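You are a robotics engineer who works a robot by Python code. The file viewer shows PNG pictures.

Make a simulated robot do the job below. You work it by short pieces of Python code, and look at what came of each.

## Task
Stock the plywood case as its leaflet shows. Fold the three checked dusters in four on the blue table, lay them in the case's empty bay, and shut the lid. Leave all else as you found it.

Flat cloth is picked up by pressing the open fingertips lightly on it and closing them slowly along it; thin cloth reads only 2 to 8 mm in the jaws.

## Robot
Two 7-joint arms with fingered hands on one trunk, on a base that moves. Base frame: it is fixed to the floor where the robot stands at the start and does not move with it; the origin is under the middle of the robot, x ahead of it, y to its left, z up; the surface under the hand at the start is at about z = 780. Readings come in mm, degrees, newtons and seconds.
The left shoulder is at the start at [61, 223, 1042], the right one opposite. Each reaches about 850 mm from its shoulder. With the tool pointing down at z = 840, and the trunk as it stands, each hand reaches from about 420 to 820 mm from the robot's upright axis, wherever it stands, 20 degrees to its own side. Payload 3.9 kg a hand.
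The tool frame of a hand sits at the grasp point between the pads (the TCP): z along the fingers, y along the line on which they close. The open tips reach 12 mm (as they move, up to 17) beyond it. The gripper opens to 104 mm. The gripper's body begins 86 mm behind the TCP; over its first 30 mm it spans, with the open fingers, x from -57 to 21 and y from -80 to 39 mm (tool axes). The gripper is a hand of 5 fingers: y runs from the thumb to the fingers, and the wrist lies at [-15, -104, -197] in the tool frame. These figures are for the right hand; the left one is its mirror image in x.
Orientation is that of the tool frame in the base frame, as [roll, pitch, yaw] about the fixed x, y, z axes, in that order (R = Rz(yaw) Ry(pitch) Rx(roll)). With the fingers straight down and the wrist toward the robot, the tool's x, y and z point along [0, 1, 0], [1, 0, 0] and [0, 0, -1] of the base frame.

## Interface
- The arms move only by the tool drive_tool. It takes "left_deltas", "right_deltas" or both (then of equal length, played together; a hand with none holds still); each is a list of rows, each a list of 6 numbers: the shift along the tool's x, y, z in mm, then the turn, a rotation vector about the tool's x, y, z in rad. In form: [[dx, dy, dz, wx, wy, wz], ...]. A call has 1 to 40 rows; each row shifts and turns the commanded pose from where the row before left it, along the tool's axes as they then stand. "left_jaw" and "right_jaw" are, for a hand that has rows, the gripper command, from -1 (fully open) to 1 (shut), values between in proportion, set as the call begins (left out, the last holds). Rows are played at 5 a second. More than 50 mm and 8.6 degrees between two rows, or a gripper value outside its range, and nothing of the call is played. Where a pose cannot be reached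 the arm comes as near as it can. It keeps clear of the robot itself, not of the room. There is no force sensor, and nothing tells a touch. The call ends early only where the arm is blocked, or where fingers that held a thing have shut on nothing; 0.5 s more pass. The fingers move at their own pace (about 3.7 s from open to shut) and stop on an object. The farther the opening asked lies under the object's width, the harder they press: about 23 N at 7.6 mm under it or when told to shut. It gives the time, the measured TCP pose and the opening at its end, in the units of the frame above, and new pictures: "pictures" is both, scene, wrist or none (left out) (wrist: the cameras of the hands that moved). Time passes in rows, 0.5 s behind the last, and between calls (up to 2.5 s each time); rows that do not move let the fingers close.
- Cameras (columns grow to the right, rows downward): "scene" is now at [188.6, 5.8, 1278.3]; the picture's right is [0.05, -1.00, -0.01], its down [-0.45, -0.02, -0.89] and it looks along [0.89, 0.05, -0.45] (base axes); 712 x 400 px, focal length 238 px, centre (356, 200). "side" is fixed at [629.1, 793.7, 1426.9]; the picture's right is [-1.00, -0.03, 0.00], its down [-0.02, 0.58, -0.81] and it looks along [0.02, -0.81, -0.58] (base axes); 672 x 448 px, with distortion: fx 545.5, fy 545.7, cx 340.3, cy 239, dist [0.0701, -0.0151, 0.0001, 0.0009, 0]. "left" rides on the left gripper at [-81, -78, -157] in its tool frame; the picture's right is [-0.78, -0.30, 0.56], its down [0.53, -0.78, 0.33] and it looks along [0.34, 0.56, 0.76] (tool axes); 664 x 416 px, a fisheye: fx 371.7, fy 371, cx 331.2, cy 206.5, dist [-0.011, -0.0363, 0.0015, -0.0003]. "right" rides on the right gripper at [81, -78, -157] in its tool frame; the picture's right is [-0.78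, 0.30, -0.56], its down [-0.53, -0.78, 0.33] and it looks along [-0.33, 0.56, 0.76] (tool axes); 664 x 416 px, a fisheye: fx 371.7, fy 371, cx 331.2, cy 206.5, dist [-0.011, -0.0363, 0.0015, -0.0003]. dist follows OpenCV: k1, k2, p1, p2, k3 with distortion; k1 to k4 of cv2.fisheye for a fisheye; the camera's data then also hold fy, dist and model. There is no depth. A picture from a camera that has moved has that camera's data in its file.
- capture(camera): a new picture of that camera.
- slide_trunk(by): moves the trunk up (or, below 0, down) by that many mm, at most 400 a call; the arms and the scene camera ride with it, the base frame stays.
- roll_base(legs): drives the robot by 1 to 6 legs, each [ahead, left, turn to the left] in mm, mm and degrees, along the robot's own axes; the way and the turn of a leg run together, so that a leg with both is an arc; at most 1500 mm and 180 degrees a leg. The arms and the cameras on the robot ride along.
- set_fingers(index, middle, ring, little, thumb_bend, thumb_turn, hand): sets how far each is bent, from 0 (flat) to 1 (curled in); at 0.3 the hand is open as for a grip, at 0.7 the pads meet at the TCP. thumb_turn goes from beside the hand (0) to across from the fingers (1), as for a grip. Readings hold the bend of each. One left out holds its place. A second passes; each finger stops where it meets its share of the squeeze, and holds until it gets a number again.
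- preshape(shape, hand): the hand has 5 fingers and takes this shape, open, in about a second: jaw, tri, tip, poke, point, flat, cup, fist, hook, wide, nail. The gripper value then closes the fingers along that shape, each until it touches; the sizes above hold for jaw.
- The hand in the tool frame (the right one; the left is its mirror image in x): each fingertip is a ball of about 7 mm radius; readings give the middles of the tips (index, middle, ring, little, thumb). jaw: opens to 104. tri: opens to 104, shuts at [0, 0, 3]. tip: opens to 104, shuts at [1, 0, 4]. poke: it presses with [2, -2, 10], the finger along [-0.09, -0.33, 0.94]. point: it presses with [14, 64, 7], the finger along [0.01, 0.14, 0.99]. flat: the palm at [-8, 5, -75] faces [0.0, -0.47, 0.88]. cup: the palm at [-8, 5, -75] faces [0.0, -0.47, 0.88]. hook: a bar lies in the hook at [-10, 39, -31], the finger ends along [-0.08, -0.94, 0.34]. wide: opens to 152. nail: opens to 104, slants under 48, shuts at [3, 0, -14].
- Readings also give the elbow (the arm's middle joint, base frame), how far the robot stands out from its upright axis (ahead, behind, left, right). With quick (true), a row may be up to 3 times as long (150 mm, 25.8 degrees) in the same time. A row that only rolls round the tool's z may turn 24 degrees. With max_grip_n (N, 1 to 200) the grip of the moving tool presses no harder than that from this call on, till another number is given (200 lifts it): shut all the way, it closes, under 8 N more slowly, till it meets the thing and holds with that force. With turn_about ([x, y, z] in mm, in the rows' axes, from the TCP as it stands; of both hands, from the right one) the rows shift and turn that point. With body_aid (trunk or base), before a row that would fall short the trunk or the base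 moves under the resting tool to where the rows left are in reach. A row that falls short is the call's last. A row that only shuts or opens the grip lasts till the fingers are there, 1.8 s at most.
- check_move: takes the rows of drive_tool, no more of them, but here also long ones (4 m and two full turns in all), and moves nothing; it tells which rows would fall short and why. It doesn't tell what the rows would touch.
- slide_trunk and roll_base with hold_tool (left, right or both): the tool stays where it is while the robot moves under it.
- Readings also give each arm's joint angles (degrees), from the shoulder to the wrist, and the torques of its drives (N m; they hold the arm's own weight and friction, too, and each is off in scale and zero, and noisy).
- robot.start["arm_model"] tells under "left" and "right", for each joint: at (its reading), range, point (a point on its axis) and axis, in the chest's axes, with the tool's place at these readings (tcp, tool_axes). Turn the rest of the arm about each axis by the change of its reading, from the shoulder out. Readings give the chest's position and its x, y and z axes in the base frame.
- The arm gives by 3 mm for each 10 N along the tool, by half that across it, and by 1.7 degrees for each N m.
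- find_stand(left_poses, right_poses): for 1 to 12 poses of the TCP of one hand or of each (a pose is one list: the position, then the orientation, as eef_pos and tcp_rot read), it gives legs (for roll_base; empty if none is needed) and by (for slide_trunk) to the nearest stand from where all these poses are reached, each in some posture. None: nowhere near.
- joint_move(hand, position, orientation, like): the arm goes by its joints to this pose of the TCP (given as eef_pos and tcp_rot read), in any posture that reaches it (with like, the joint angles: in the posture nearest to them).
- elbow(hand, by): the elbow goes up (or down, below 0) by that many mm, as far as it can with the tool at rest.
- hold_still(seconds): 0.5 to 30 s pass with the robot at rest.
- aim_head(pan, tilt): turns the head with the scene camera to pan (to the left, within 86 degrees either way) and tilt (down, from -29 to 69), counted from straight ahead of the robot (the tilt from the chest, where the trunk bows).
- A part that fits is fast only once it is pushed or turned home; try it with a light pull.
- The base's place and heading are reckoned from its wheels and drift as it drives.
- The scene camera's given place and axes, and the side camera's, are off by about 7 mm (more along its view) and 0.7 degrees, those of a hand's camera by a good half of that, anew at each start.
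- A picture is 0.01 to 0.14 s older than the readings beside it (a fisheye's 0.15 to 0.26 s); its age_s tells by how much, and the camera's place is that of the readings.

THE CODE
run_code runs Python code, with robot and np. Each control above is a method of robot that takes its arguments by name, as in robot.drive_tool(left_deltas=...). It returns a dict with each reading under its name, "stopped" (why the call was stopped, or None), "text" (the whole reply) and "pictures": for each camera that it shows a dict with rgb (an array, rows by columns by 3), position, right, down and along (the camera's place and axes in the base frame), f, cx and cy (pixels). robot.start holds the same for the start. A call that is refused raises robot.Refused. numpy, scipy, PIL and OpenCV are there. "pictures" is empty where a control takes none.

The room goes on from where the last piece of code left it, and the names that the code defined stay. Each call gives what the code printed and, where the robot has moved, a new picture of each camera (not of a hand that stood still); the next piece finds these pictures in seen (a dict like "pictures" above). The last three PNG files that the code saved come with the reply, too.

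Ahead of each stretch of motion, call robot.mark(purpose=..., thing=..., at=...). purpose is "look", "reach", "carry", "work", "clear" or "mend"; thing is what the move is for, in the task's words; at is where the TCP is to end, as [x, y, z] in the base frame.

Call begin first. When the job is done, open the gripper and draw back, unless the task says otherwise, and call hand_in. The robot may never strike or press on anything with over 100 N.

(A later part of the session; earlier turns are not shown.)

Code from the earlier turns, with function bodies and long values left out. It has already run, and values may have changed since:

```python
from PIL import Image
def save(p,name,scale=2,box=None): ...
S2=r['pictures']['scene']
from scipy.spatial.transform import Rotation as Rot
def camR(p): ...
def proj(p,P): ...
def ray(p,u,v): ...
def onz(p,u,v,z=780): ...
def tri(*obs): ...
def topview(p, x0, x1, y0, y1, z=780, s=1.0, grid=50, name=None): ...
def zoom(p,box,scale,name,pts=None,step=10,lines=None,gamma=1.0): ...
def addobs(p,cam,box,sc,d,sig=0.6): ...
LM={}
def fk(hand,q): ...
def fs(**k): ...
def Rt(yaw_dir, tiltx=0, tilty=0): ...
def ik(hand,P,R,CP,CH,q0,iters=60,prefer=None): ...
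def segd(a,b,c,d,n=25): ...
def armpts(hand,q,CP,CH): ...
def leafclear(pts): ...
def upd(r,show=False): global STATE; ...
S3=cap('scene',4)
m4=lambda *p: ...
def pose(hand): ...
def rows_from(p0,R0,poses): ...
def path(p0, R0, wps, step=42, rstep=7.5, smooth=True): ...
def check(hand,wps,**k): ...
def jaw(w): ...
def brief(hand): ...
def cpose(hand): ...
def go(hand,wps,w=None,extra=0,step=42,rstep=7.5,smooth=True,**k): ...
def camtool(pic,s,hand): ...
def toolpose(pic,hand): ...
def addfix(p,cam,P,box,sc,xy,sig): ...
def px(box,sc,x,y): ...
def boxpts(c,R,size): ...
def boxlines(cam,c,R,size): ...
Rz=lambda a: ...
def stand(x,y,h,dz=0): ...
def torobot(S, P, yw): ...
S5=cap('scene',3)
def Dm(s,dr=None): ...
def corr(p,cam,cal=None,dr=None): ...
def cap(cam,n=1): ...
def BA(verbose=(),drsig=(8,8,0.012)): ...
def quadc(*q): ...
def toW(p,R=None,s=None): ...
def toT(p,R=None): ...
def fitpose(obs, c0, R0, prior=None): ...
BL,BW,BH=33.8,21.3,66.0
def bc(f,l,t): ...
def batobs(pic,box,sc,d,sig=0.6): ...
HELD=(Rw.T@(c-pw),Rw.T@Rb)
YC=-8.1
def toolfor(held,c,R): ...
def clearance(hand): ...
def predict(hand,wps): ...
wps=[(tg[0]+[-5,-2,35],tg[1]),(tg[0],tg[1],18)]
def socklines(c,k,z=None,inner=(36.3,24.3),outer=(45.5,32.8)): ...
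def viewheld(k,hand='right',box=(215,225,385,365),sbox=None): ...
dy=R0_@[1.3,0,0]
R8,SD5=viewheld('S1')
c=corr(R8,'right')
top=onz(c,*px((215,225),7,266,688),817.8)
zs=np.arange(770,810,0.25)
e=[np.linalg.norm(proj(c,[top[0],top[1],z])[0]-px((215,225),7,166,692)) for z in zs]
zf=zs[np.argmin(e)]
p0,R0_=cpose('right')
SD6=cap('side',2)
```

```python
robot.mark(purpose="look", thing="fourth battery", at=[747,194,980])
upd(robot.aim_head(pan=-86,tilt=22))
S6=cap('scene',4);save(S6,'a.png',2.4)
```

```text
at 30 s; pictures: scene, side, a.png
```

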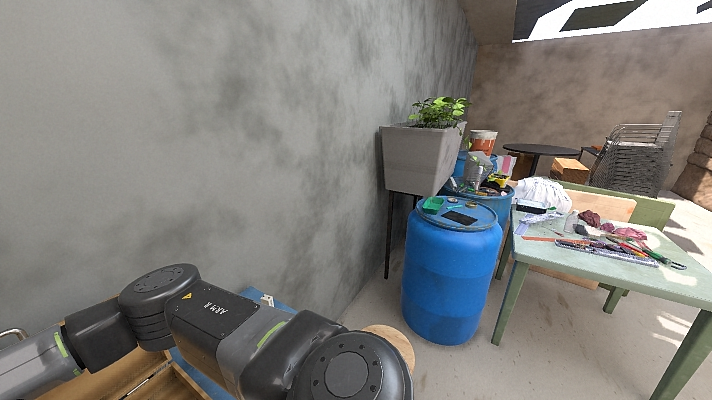

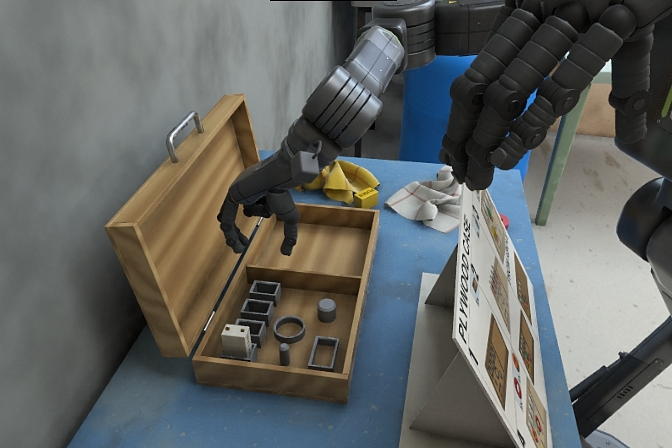

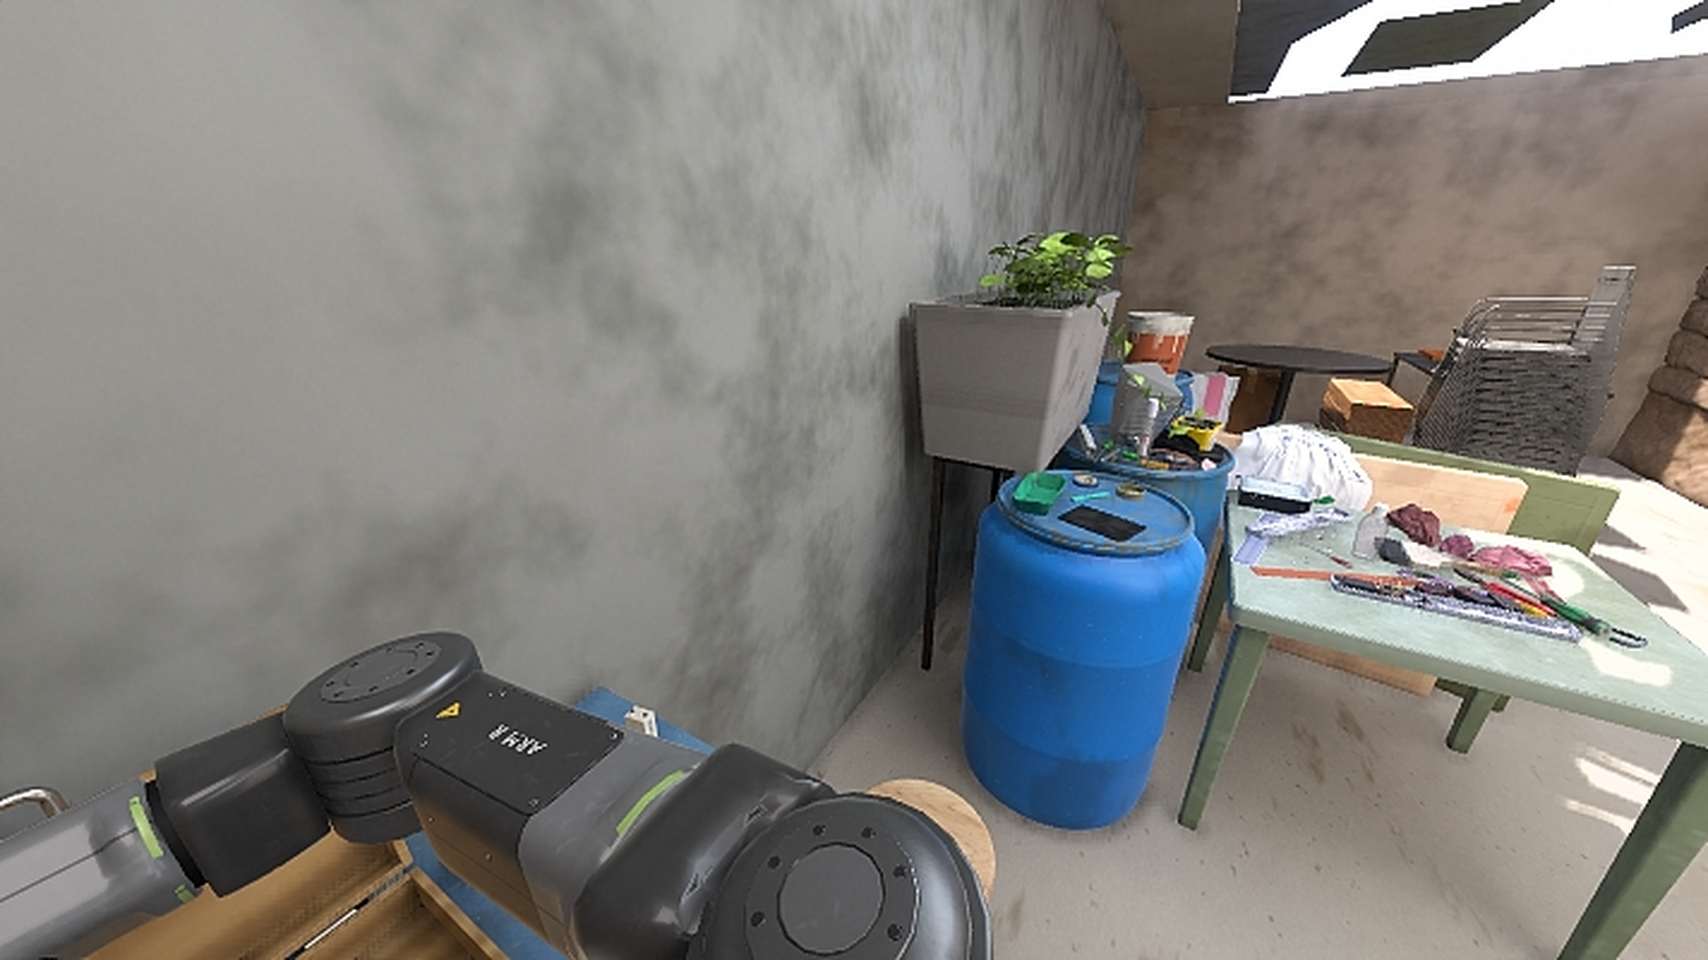

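```python
upd(robot.aim_head(pan=86,tilt=35))
S7=cap('scene',4);save(S7,'a.png',2.4)
zoom(S6,(410,150,712,290),5,'b.png',step=0)
```

```text
at 33 s; pictures: scene, side, a.png, b.png
```

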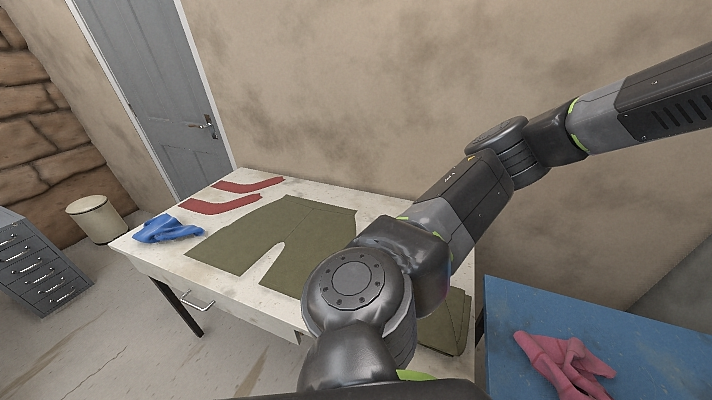

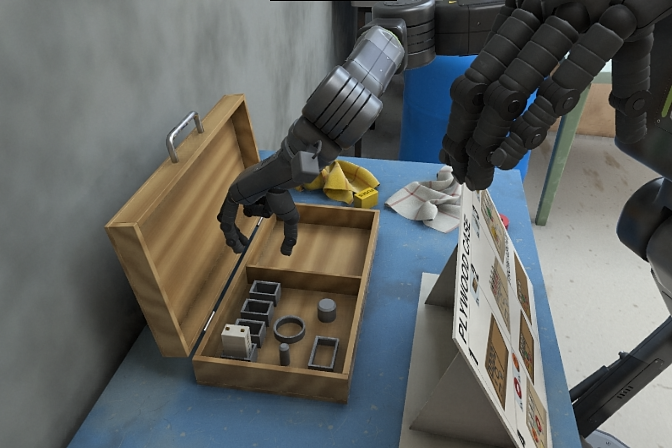

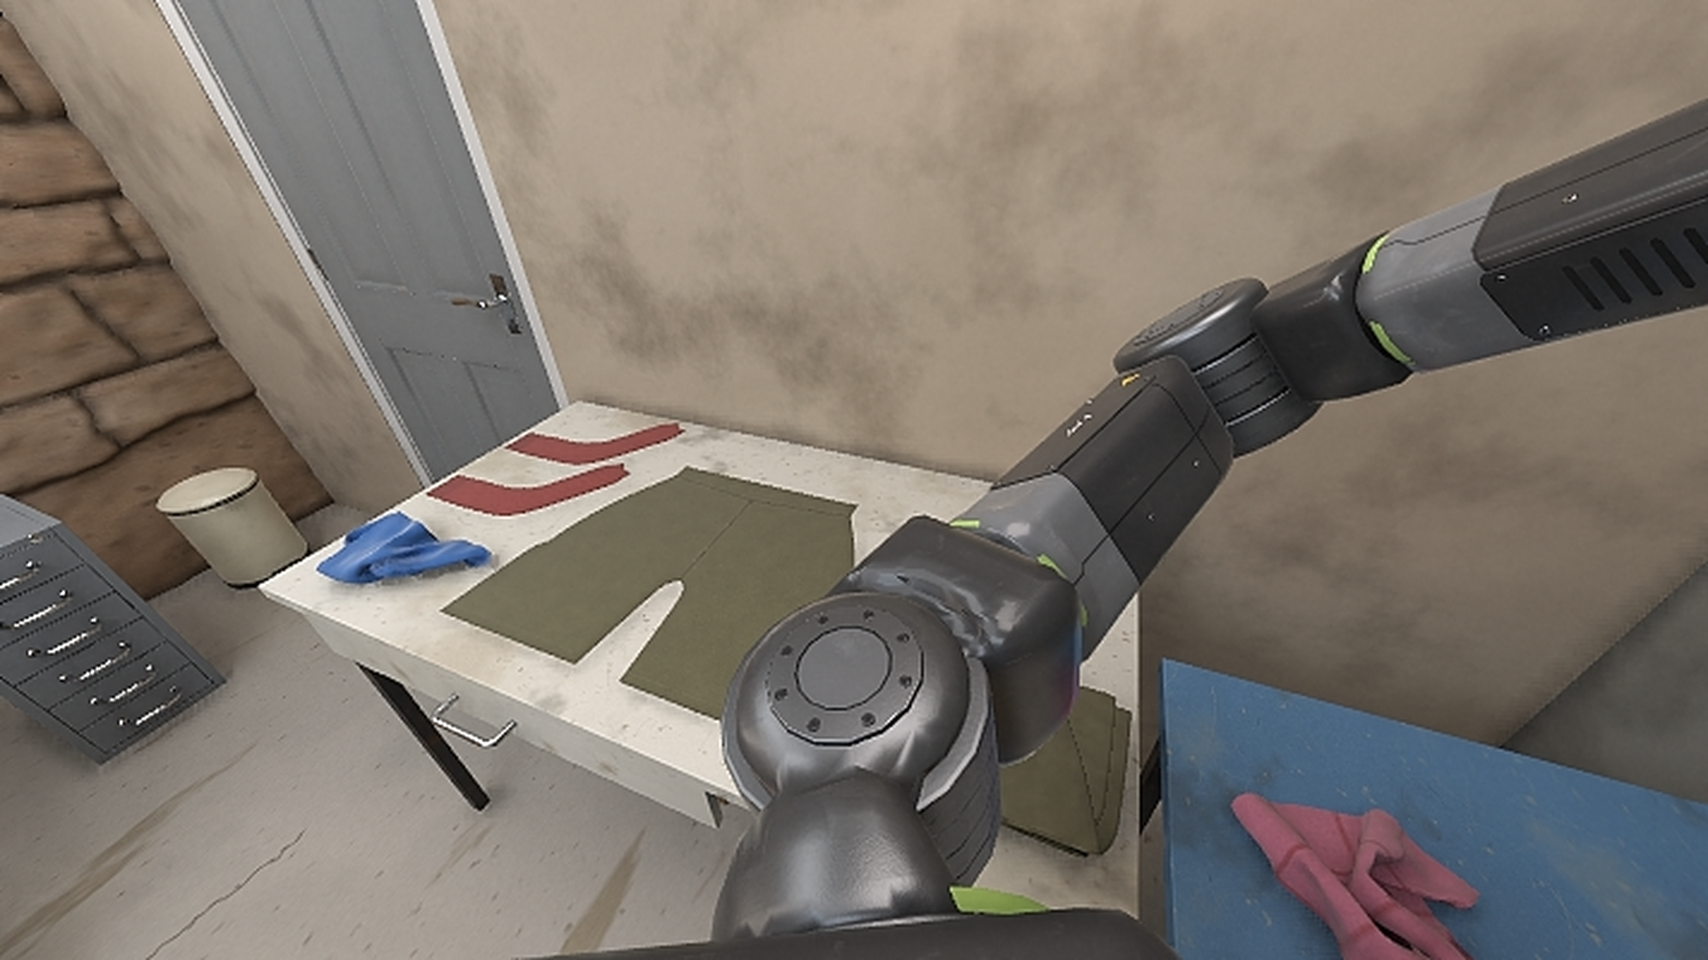

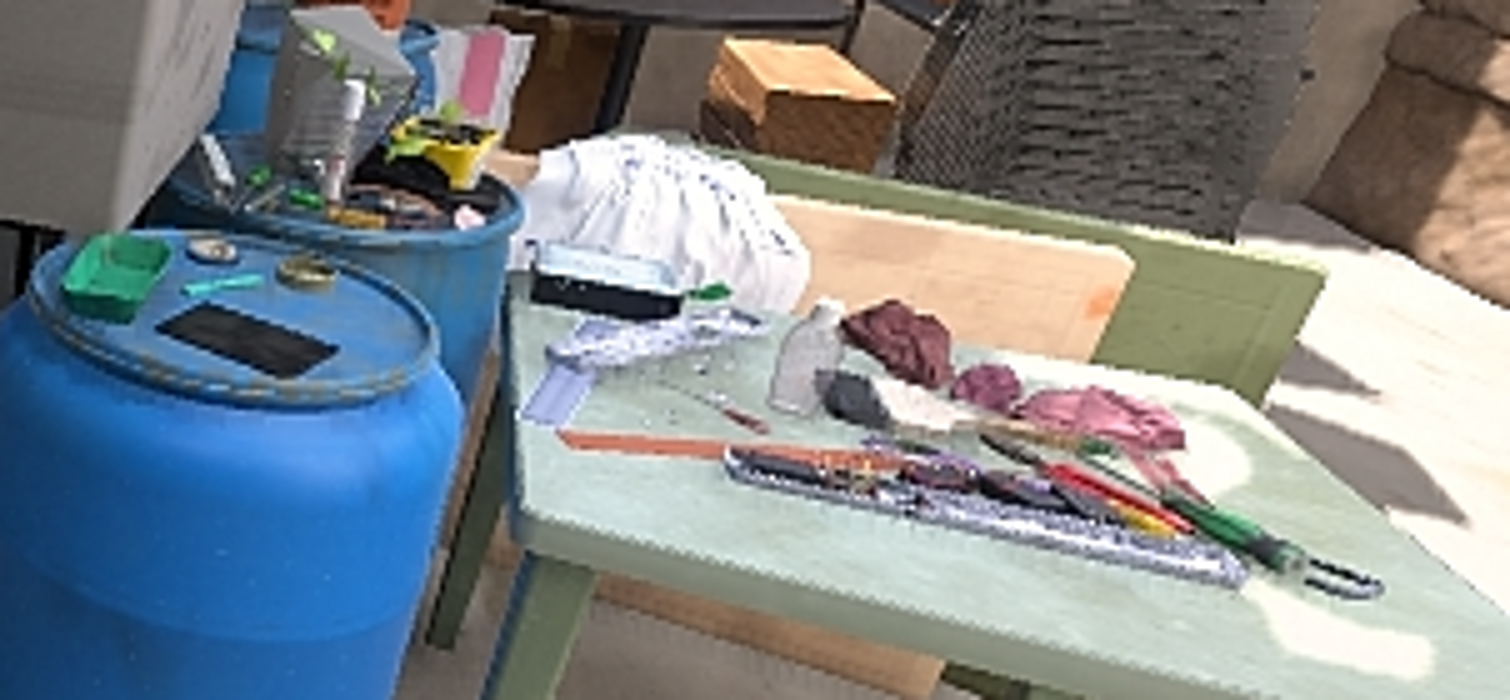

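```python
print(tri((corr(S5,'scene'),528/2.2,671/2.2),(corr(S2,'scene'),751/2.4,543/2.4),(corr(S3,'scene'),776/2.4,657/2.4)))
ims=[topview(corr(p_,'scene'),-1000,500,400,1500,z=745,s=0.45,grid=100) for p_ in(S7,S5,S3)]
im=Image.new('RGB',(ims[0].width*3,ims[0].height))
for i,a in enumerate(ims): im.paste(a,(i*a.width,0))
im.save('a.png')
zoom(S7,(115,195,225,260),10,'b.png',step=0)
zoom(S5,(0,255,90,345),8,'c.png',step=0)
```

```text
(array([306.7, 470.3, 772.5]), [[-0.6, -0.1], [-0.0, -0.7], [0.2, 0.9]])
at 33 s; pictures: a.png, b.png, c.png
```

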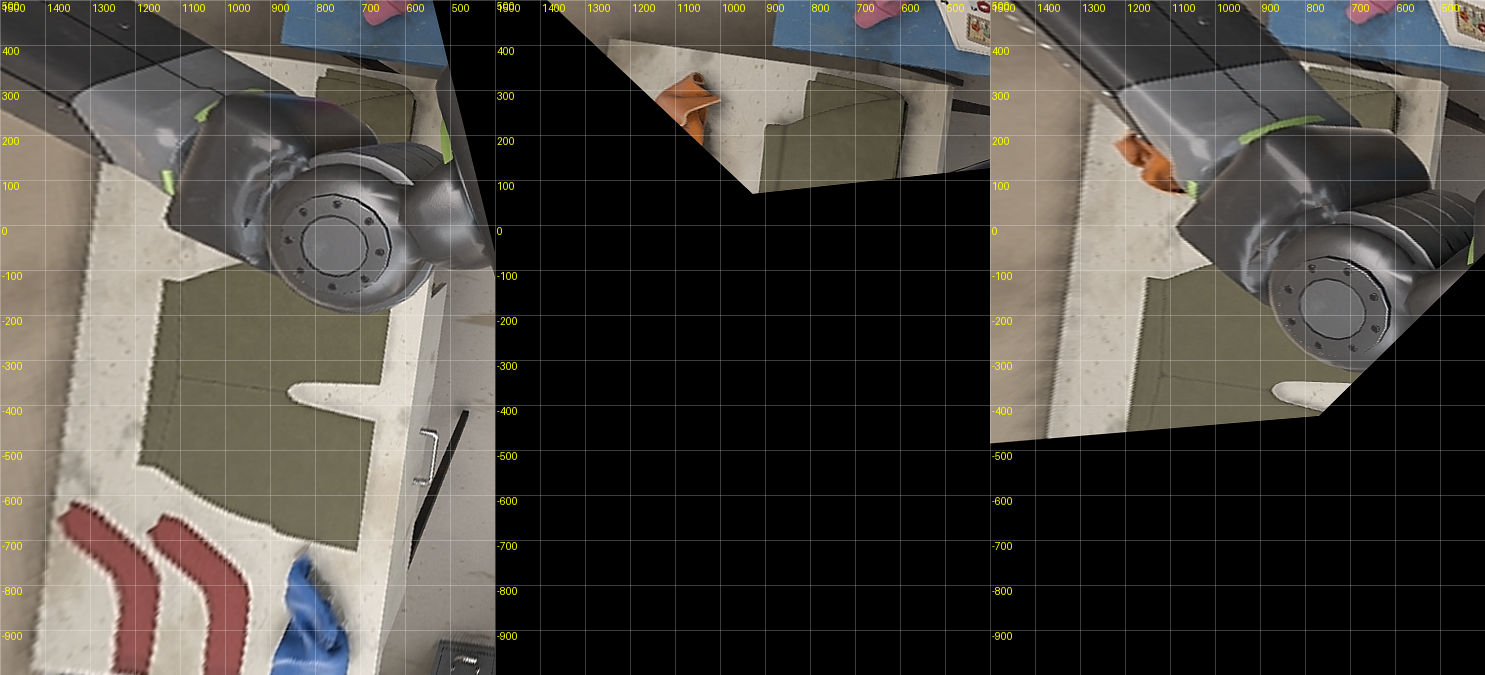

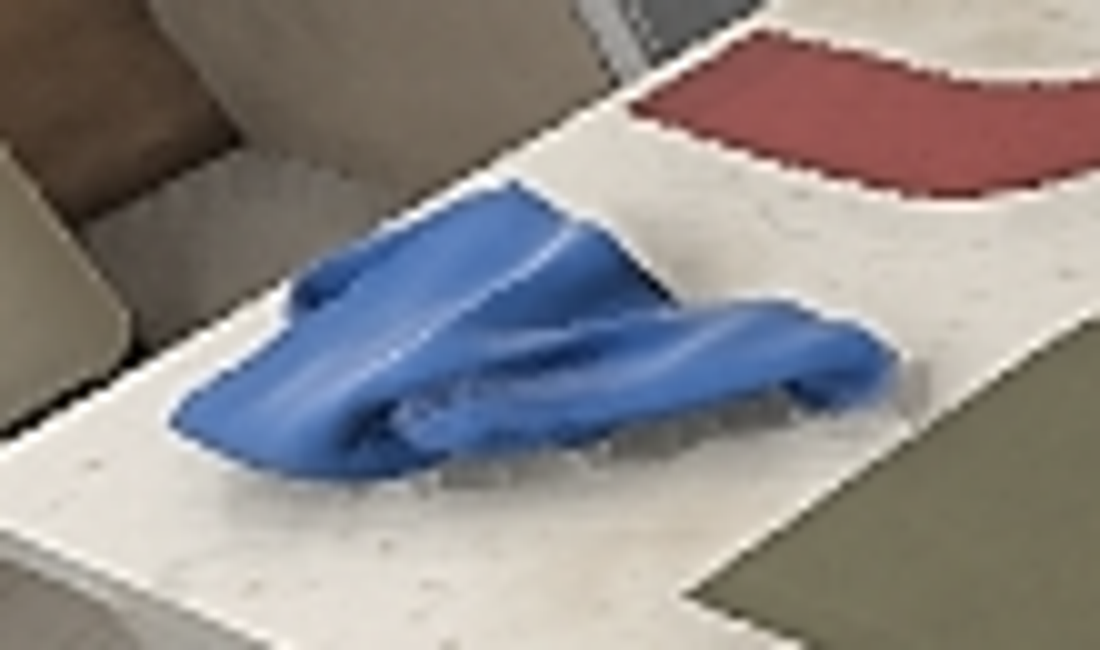

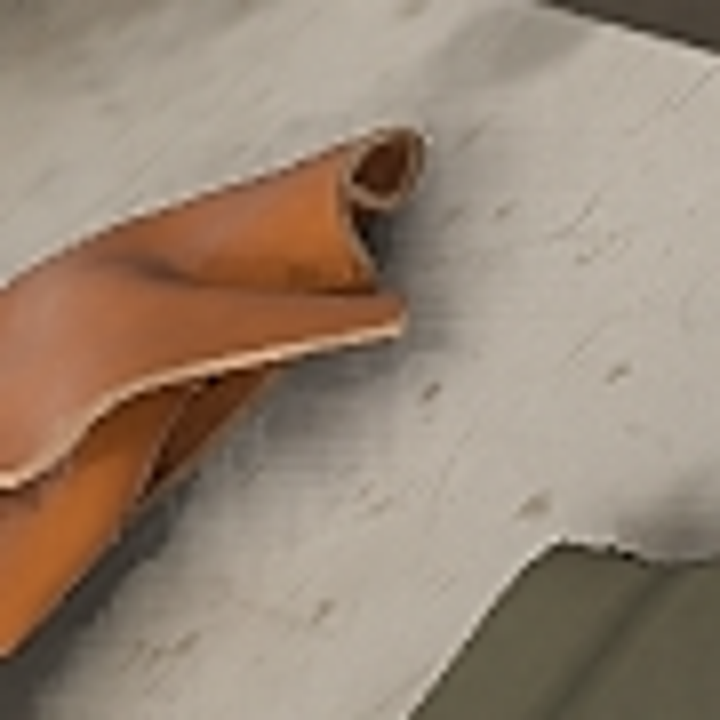

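```python
def W(p,R): return toT(p,R)
Cc=(LM['Cf']+LM['Cn'])/2;d=LM['Cf']-LM['Cn'];yC=np.degrees(np.arctan2(d[1],d[0]));print(Cc,yC)
for tx,ty in((0,0),):
    wps=[W([680,-100,960],Rt(-5)),W([Cc[0],Cc[1],890],Rt(yC,tx,ty)),W([Cc[0],Cc[1],838],Rt(yC,tx,ty))]
    check('right',wps);predict('right',wps)
```

```text
[ 712.61583161 -416.3937061   846.32882164] 3.8925137045751432
17 right hand would fall short: row 14, 15, 16 (row 14: joint 7 at its end (1 is at the shoulder); short by 5.0 mm and 1.0 degrees; another posture of the arm reaches the last pose; with body_aid the robot looks for a place from which the rows are in reach)
right fingertips at the last pose, as now bent (base frame): [[738.0, -410.0, 834.0], [739.0, -428.0, 834.0], [701.0, -446.0, 893.0], [701.0, -458.0, 900.0], [675.0, -422.0, 835.0]]
[(True, 184), (True, 184), (True, 183), (True, 182), (True, 183), (True, 186), (True, 195), (True, 213), (True, 239), (True, 270), (True, 296), (True, 296), (True, 296), (False, 296), (False, 296), (False, 296), (False, 294)] [  90.   88. -130.   71.  -91.   13. -170.] [ 353. -354. 1210.]
at 33 s; pictures: scene, side
```

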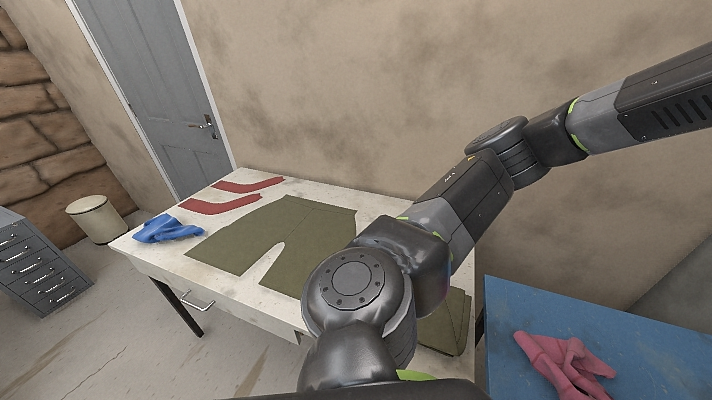

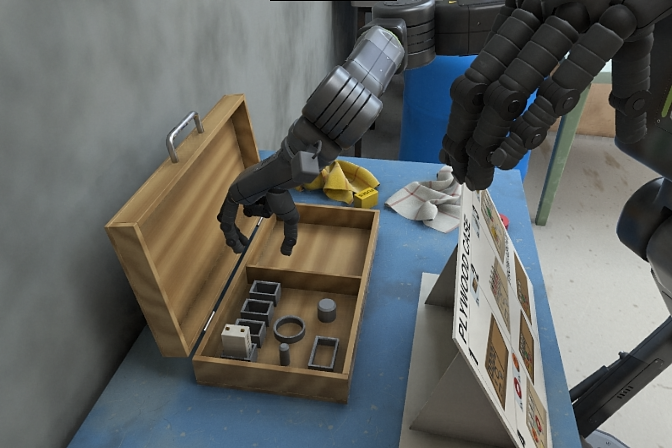

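```python
def quietcheck(hand,wps,**k):
    p0,R0=cpose(hand); rows=rows_from(p0,R0,path(p0,R0,wps,**k))
    return robot.check_move(**{hand+'_deltas':rows})['text'].split('\n')[0][:170]
for tx,ty in((0,8),(0,15),(0,-8),(0,-15),(6,0),(-6,0),(-6,10),(-6,-10)):
    Rg=Rt(yC,tx,ty)
    wps=[W([680,-100,960],Rt(-5)),W([Cc[0],Cc[1],890],Rg),W([Cc[0],Cc[1],836],Rg)]
    print(tx,ty,Rg[:,2].round(2),quietcheck('right',wps))
```

```text
0 8 [-0.01  0.14 -0.99] right hand would fall short: row 14, 15, 16, 17 (row 14: joint 7 at its end (1 is at the shoulder); short by 37.0 mm and 1.0 degrees; another posture of the arm reaches t
0 15 [-0.02  0.26 -0.97] right hand would fall short: row 13, 14, 15, 16, 17 (row 13: joint 7 at its end (1 is at the shoulder); short by 15.0 mm and 1.0 degrees; another posture of the arm reach
0 -8 [ 0.01 -0.14 -0.99] right hand would fall short: row 15, 16 (row 15: joint 7 at its end (1 is at the shoulder); short by 16.0 mm and 1.0 degrees; another posture of the arm reaches the last 
0 -15 [ 0.02 -0.26 -0.97] every row is in reach
6 0 [-0.1  -0.01 -0.99] right hand would fall short: row 14, 15, 16 (row 14: joint 7 at its end (1 is at the shoulder); short by 15.0 mm and 1.0 degrees; another posture of the arm reaches the l
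-6 0 [ 0.1   0.01 -0.99] right hand would fall short: row 15, 16 (row 15: joint 7 at its end (1 is at the shoulder); short by 40.0 mm and 2.0 degrees; another posture of the arm reaches the last 
-6 10 [ 0.09  0.18 -0.98] right hand would fall short: row 14, 15, 16, 17 (row 14: joint 7 at its end (1 is at the shoulder); short by 38.0 mm and 2.0 degrees; another posture of the arm reaches t
-6 -10 [ 0.12 -0.17 -0.98] right hand would fall short: row 16 (row 16: joint 7 at its end (1 is at the shoulder); short by 12.0 mm and 1.0 degrees; another posture of the arm reaches the last pose
at 33 s; pictures: scene, side
```

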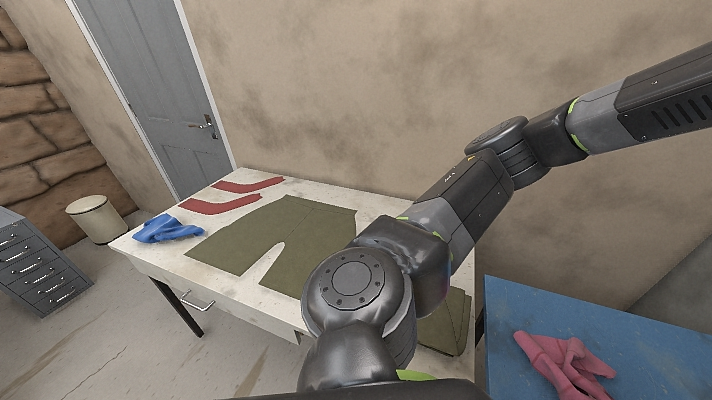

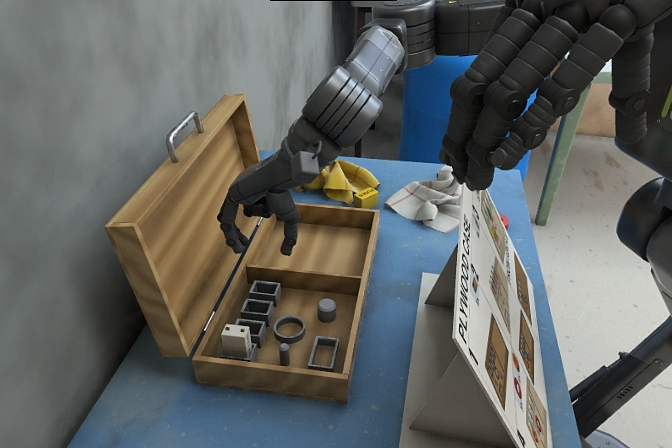

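```python
Rg=Rt(yC,0,-18)
Pg=np.array([Cc[0],Cc[1],835.])-Rg@[0,-0.6,3.5]+[0,0,-2]
wps=[W([680,-100,960],Rt(-5)),W(Pg+[0,0,70],Rg),W(Pg+[0,0,45],Rg)+(22,)]
print(quietcheck('right',wps+[W(Pg,Rg)]))
print(quietcheck('right',[W(LM['S2']+[0,4,70],Rt(YC,0,-18)),W(LM['S2']+[0,4,28],Rt(YC,0,-18))]))
robot.mark(purpose="reach", thing="second battery", at=[float(v) for v in Pg])
upd(robot.aim_head(pan=-30,tilt=52))
go('right',wps,w=56,extra=2)
R10=cap('right',3);S8=cap('scene',3);SD7=cap('side',3)
save(R10,'a.png',2.3)
```

```text
every row is in reach
every row is in reach
right t 40.0 [709.2, -420.2, 881.7] [179.8, 18.0, 93.2] w 55.0 q [60.8, 91.7, -90.0, 76.6, -112.5, 25.5, -164.6] elb [334.0, -363.0, 1218.0] chest [116.7, 144.1, 1223.1]
  rows 19 err [-0.2 -0.6  0.4] [-0.1 -0.   0.3]
at 40 s; pictures: scene, right, side, a.png
```

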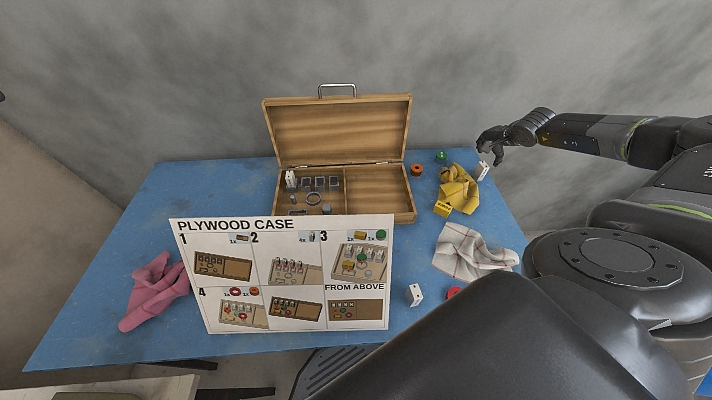

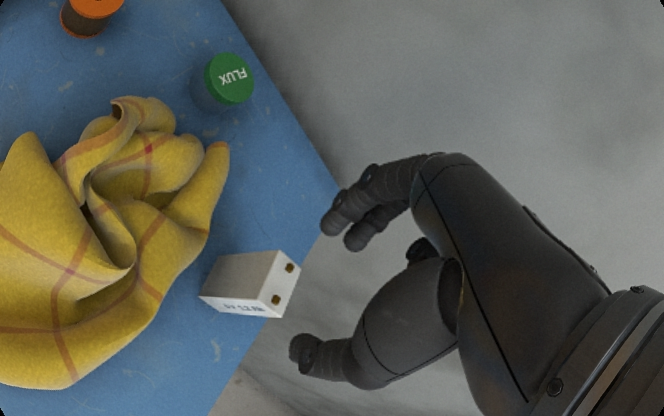

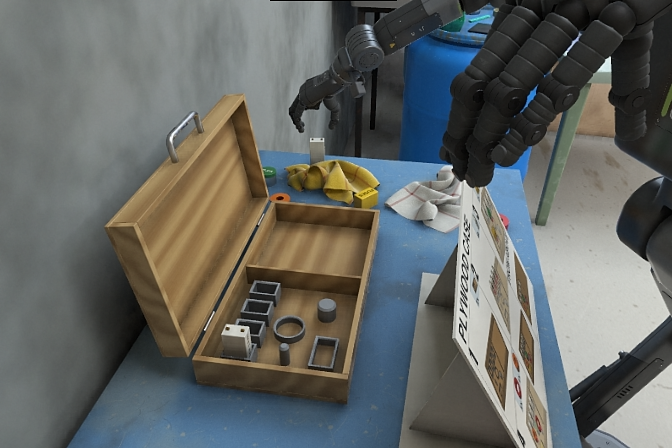

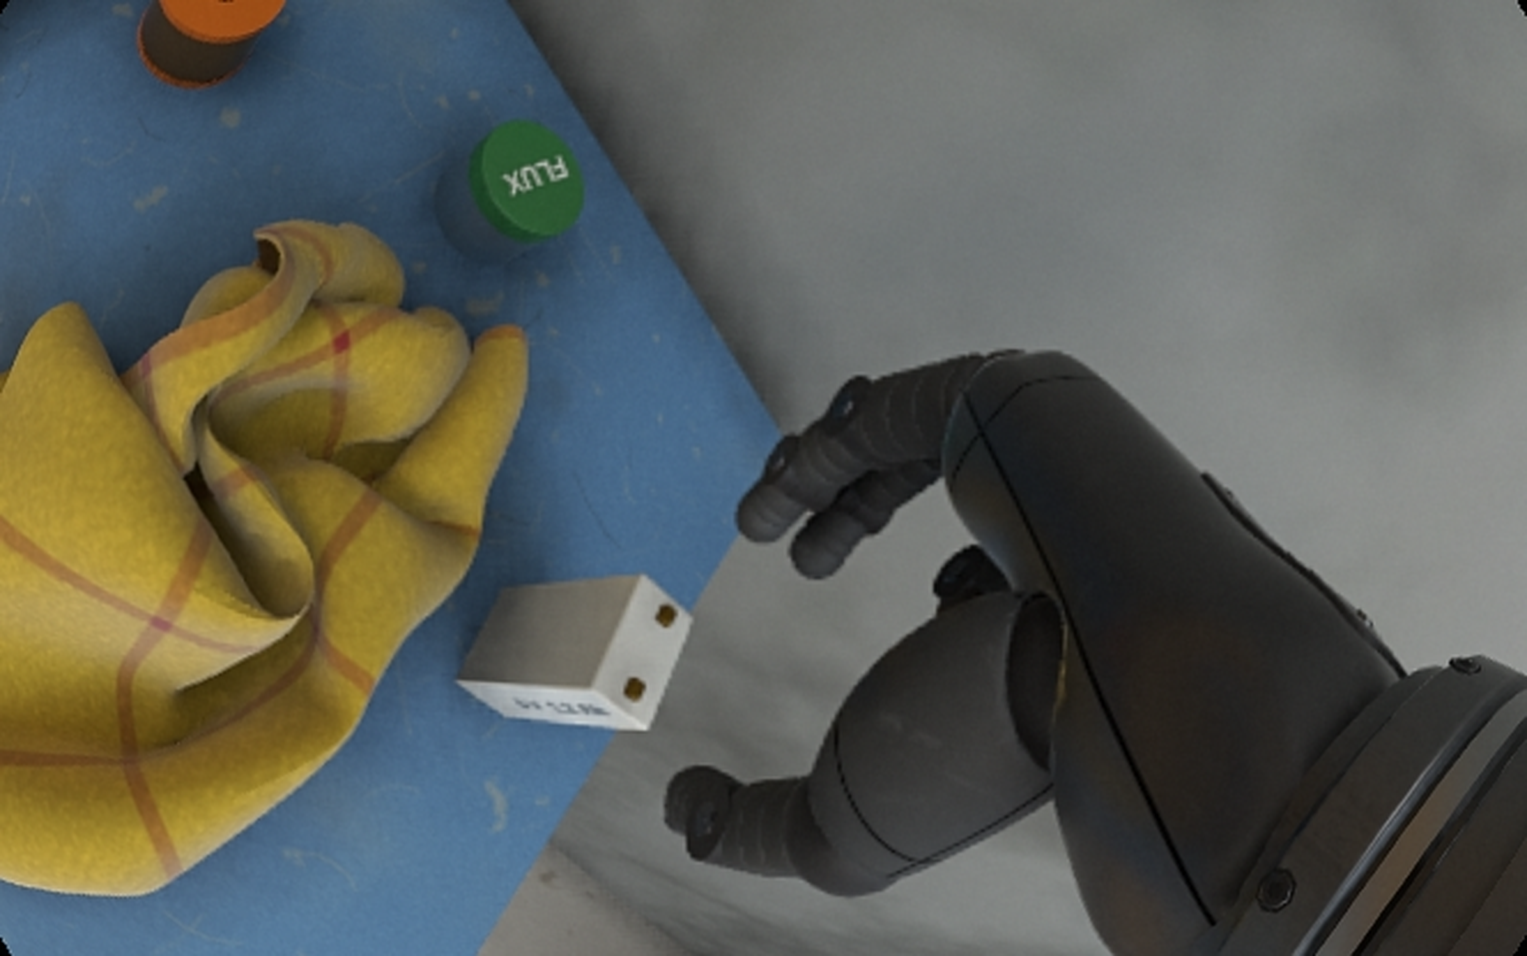

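```python
ZT=781.6
o1=batobs(R10,(0,0),2.3,dict(f=(665,615),n=(633,688),flt=(642,574),frt=(693,618),nrt=(647,729),nlt=(592,688),flb=(503,587),nlb=(458,681),nrb=(503,716)),0.7)
c,Rb=fitpose(o1,np.array([Cc[0],Cc[1],ZT]),Rz(yC),prior=[5,5,1.0,0.002,0.002,0.1]);print(c,Rot.from_matrix(Rb).as_euler('xyz',degrees=True))
addobs(R10,'right',(0,0),2.3,dict(Cf=(665,615),Cn=(633,688),tin=(533,178)),0.6)
BA(['Cf','Cn','tin','S1','S2'])
o1=batobs(R10,(0,0),2.3,dict(f=(665,615),n=(633,688),flt=(642,574),frt=(693,618),nrt=(647,729),nlt=(592,688),flb=(503,587),nlb=(458,681),nrb=(503,716)),0.7)
c,Rb=fitpose(o1,np.array([Cc[0],Cc[1],ZT]),Rz(yC),prior=[5,5,1.0,0.002,0.002,0.1]);print(c,Rot.from_matrix(Rb).as_euler('xyz',degrees=True))
```

```text
fit rms 0.78 sd [0.4 0.5 0.7] [0.1 0.1 0.5]
[ 712.57926493 -413.40452034  780.69978323] [-0.03959066  0.02150723  2.69998985]
scene [0.9 1.3 3.1] [ 0.28 -0.2   0.52]
side [2.6 0.7 4.6] [-0.15  0.18 -0.2 ]
left [-4.1 -2.3  8.4] [-0.67  0.07  0.13]
right [-1.5 -5.3 -2.5] [ 0.15  0.11 -0.29]
drift [0.6 3.2] 0.27
Cf [ 722.6 -414.1  847.2] [1.6 1.6 2. ]
Cn [ 700.8 -415.1  847. ] [1.4 1.6 2. ]
tin [ 820.6 -318.7  811.2] [1.4 1.  1.4]
S1 [787.9 237.9 818.8] [1.2 0.8 1.3]
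S2 [781.1 191.4 819.6] [1.1 0.8 1.3]
big side 0 lfR [-1.8 -0.2]
big right 0 An [-1.7 -0.1]
rms 0.52
fit rms 0.77 sd [0.4 0.5 0.7] [0.1 0.1 0.5]
[ 711.03456005 -413.8650575   780.75642722] [-0.03850712  0.02528734  2.68896904]
at 40 s; pictures: none, as the robot has not moved
```

```python
Rg=Rt(2.7,0,-18)
Pg=np.array([c[0],c[1],c[2]+BH-13.5])-Rg@[0,-1.0,3.5]
print(quietcheck('right',[W(Pg,Rg)]))
go('right',[W(Pg+[0,0,22],Rg)+(14,),W(Pg,Rg)+(12,)],w=52,smooth=False,extra=2)
R11=cap('right',2);pw,Rw=toW(*toolpose(R11,'right'));print(Rw.T@(c+[0,0,BH-13.5]-pw))
zoom(R11,(240,190,400,370),5,'a.png',pts=proj(corr(R11,'right'),boxpts(c+[0,0,BH/2],Rb,[BL,BW,BH])),gamma=0.8)
```

```text
every row is in reach
right t 41.2 [709.6, -416.4, 836.5] [180.0, 17.9, 92.3] w 52.2 q [56.6, 87.1, -92.6, 72.5, -119.3, 20.4, -154.5] elb [353.0, -354.0, 1202.0] chest [116.9, 144.1, 1223.1]
  rows 6 err [ 0.1  0.1 -0.1] [0.  0.1 0.1]
[-0.1646589  -1.26485072  3.27474375]
at 41 s; pictures: scene, right, side, a.png
```

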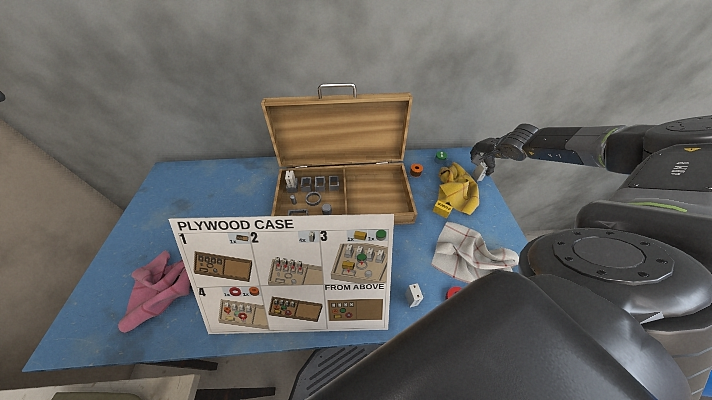

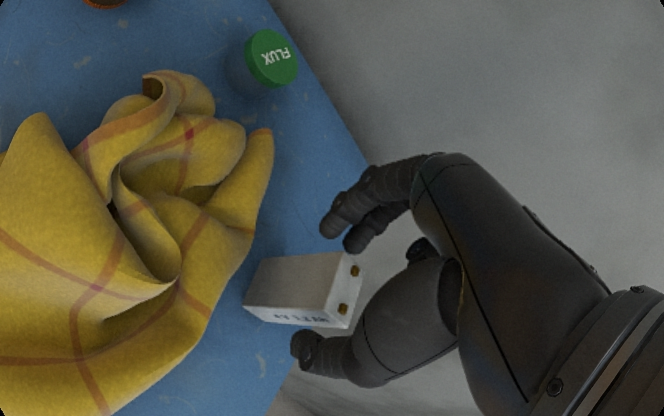

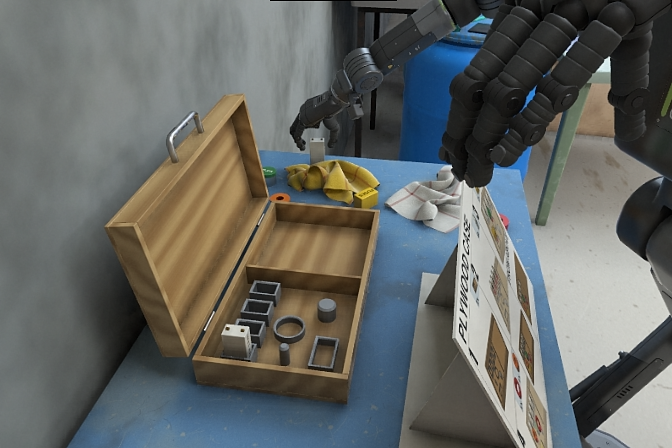

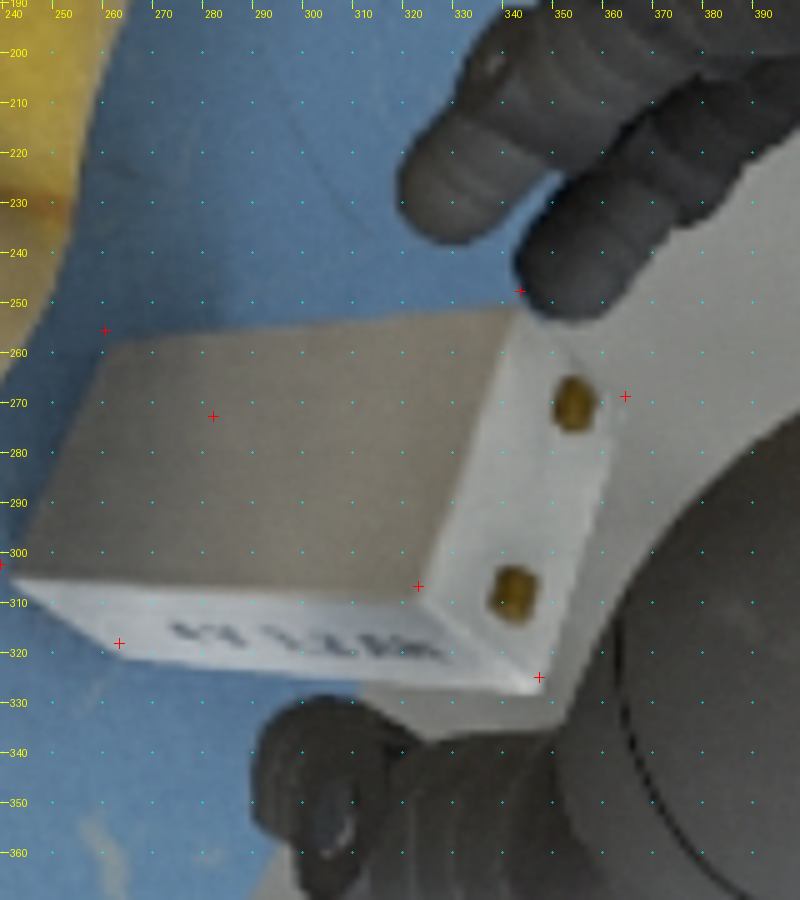

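```python
p0,R0_=cpose('right')
go('right',[(p0+R0_@[-0.6,-1.0,0],R0_)],w=0,extra=4)
R12=cap('right',2);pw,Rw=toW(*toolpose(R12,'right'))
cb=c+Rw@[-0.7,-1.2,0];HELD=(Rw.T@(cb-pw),Rw.T@Rb)
tg=toolfor(HELD,LM['S2']+[0,0,15],Rz(YC))
robot.mark(purpose="carry", thing="second battery", at=[float(v) for v in tg[0]-[0,0,41]])
p0,R0_=cpose('right')
wps=[(p0+[0,0,30],R0_,14),(p0+[-5,10,95],R0_),W([690,-130,945],Rt(-3,0,-18)),(tg[0]+[-12,-25,45],tg[1]),(tg[0]+[0,0,15],tg[1],25),(tg[0],tg[1],14)]
print(quietcheck('right',wps))
go('right',wps,extra=2);print(clearance('right'))
R13,SD8=viewheld('S2')
```

```text
right t 42.7 [708.7, -417.7, 836.4] [179.9, 17.9, 92.4] w 32.4 q [56.5, 87.2, -92.6, 72.5, -119.2, 20.2, -154.7] elb [352.0, -355.0, 1202.0] chest [116.9, 144.0, 1223.1]
  rows 5 err [ 0.2 -0.6 -0.4] [-0.1  0.1  0. ]
every row is in reach
right t 48.3 [783.7, 187.1, 890.7] [179.9, 17.8, 81.6] w 31.6 q [73.6, 13.7, -84.7, 59.1, -145.5, 86.9, -109.9] elb [535.0, -13.0, 1129.0] chest [118.0, 147.4, 1222.7]
  rows 23 err [ 0.9 -0.4  0.8] [-0.1  0.1 -0.1]
108
bottom at [782.3 191.  835.4] [-0.  -0.  -8.1]
(np.int64(202), np.int64(261))
at 48 s; pictures: scene, right, side, a.png, b.png
```

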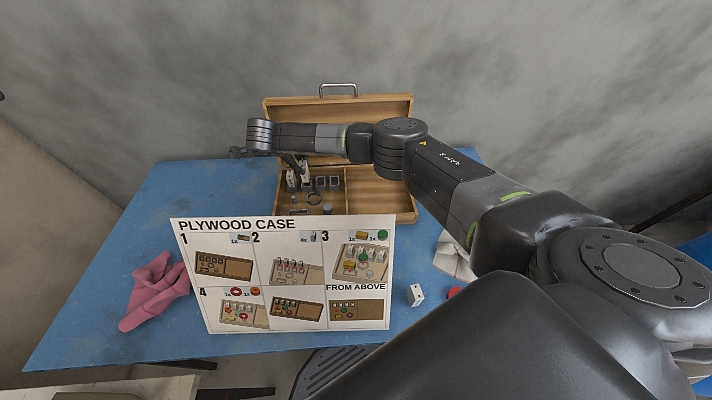

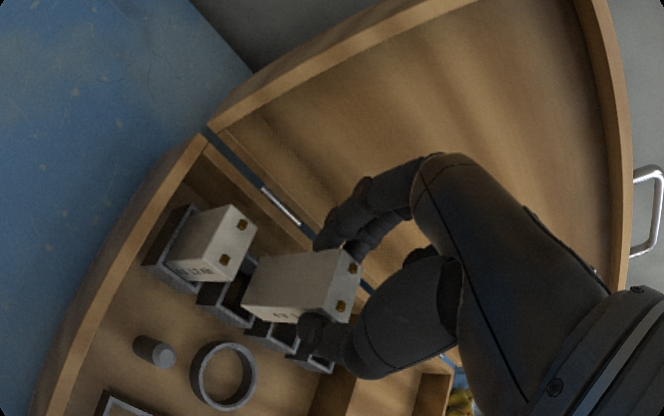

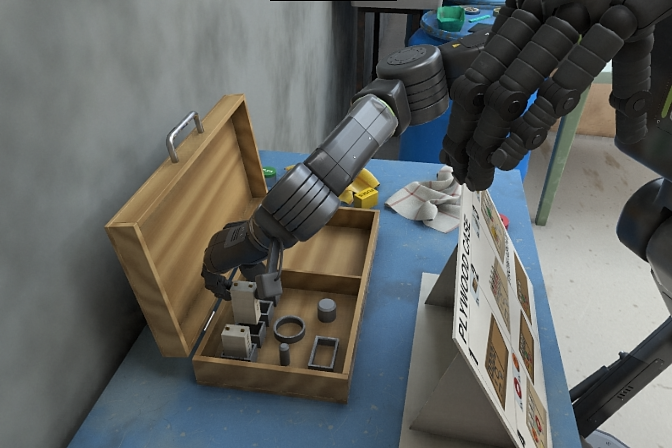

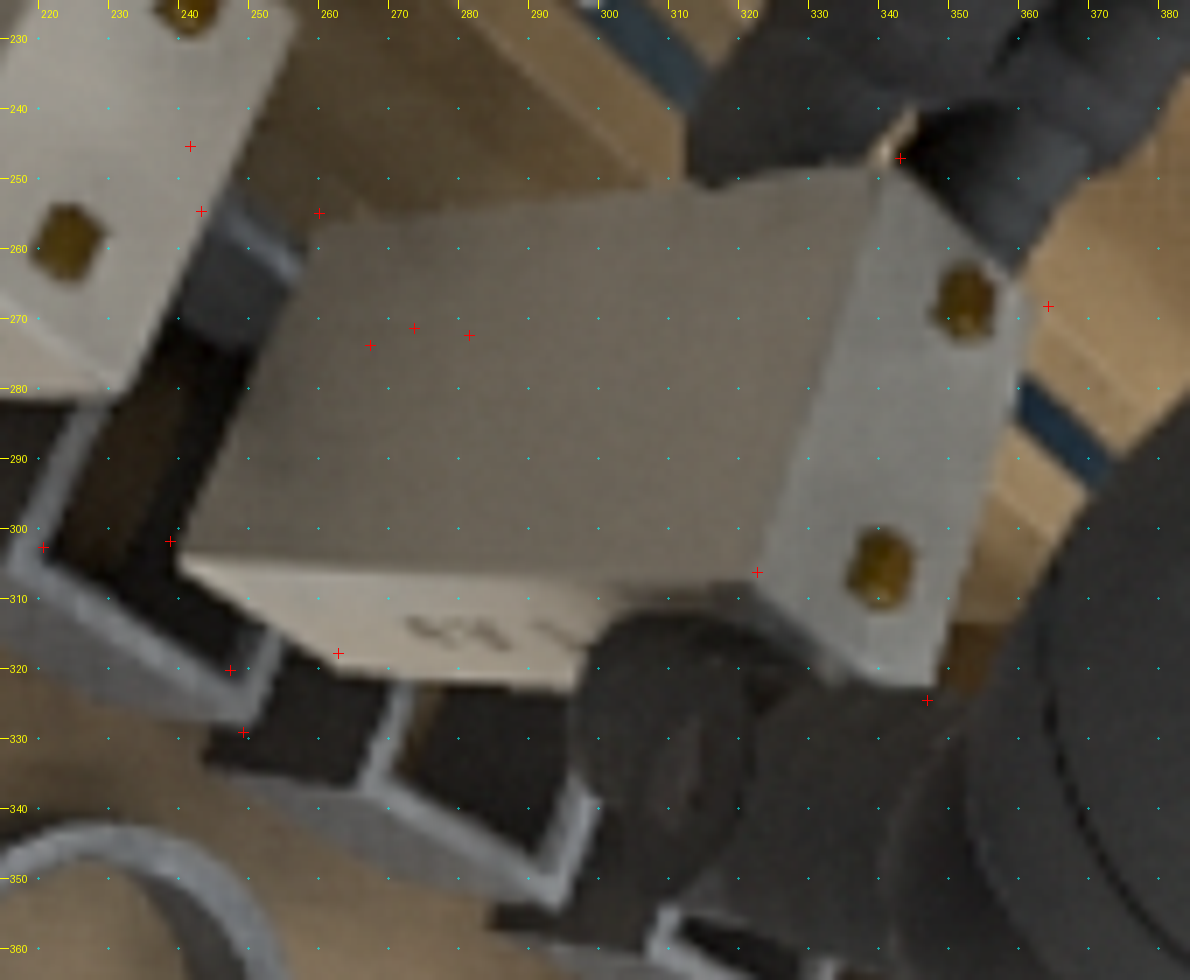

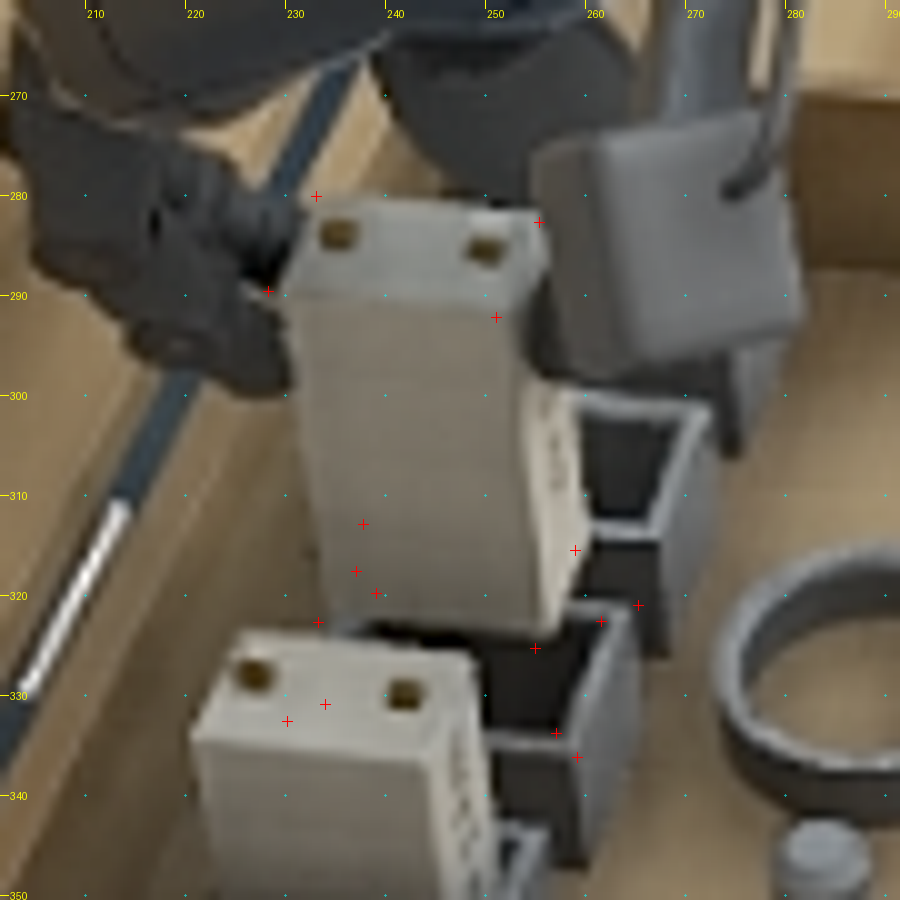

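```python
pw,Rw=toW(*toolpose(R13,'right'))
o1=batobs(R13,(215,225),7,dict(f=(965,303),n=(881,570),flt=(884,161),nlt=(755,578),flb=(315,226),nlb=(176,563),nrb=(339,675)))
o2=batobs(SD8,(202,261),10,dict(f=(339,235),n=(486,250),flt=(278,292),flb=(330,619),nlb=(545,634),nlt=(510,312)))
for o in(o1,o1+o2):
    c,Rb=fitpose(o,pw+Rw@HELD[0],Rz(-8)); print(c,Rot.from_matrix(Rb).as_euler('xyz',degrees=True))
HELD=(Rw.T@(c-pw),Rw.T@Rb)
def sockfit(pic,box,sc,d,k,z=None):
    cam=corr(pic,pic['cam']);out=[]
    for key,xy in d.items():
        s=(36.3,24.3) if key[2]=='i' else (45.3,32.6)
        q=Rz(YC)@[s[0]/2*(1 if key[0]=='f' else -1),s[1]/2*(1 if key[1]=='l' else -1),0]
        out.append(onz(cam,*px(box,sc,*xy),LM[k][2] if z is None else z)-q)
    print(np.round(out,1)[:,:2].tolist(),'LM',LM[k].round(1));return np.mean(out,0)
s2=sockfit(R13,(215,225),7,dict(nlo=(8,570),nro=(250,725),nli=(48,553),nri=(227,678)),'S2');print(s2)
```

```text
fit rms 0.85 sd [0.4 0.7 0.9] [0.4 0.3 0.5]
[780.52613342 191.12328973 836.31247961] [-1.08924088  0.7429263  -7.42343631]
fit rms 0.97 sd [0.3 0.7 0.9] [0.4 0.3 0.5]
[780.36408401 191.5610648  837.01895217] [-1.20992009  0.56766411 -7.31551345]
[[781.8, 189.5], [781.9, 190.9], [780.9, 190.7], [780.3, 191.6]] LM [781.1 191.4 819.6]
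[781.21807236 190.66499205 819.58712624]
at 48 s; pictures: none, as the robot has not moved
```

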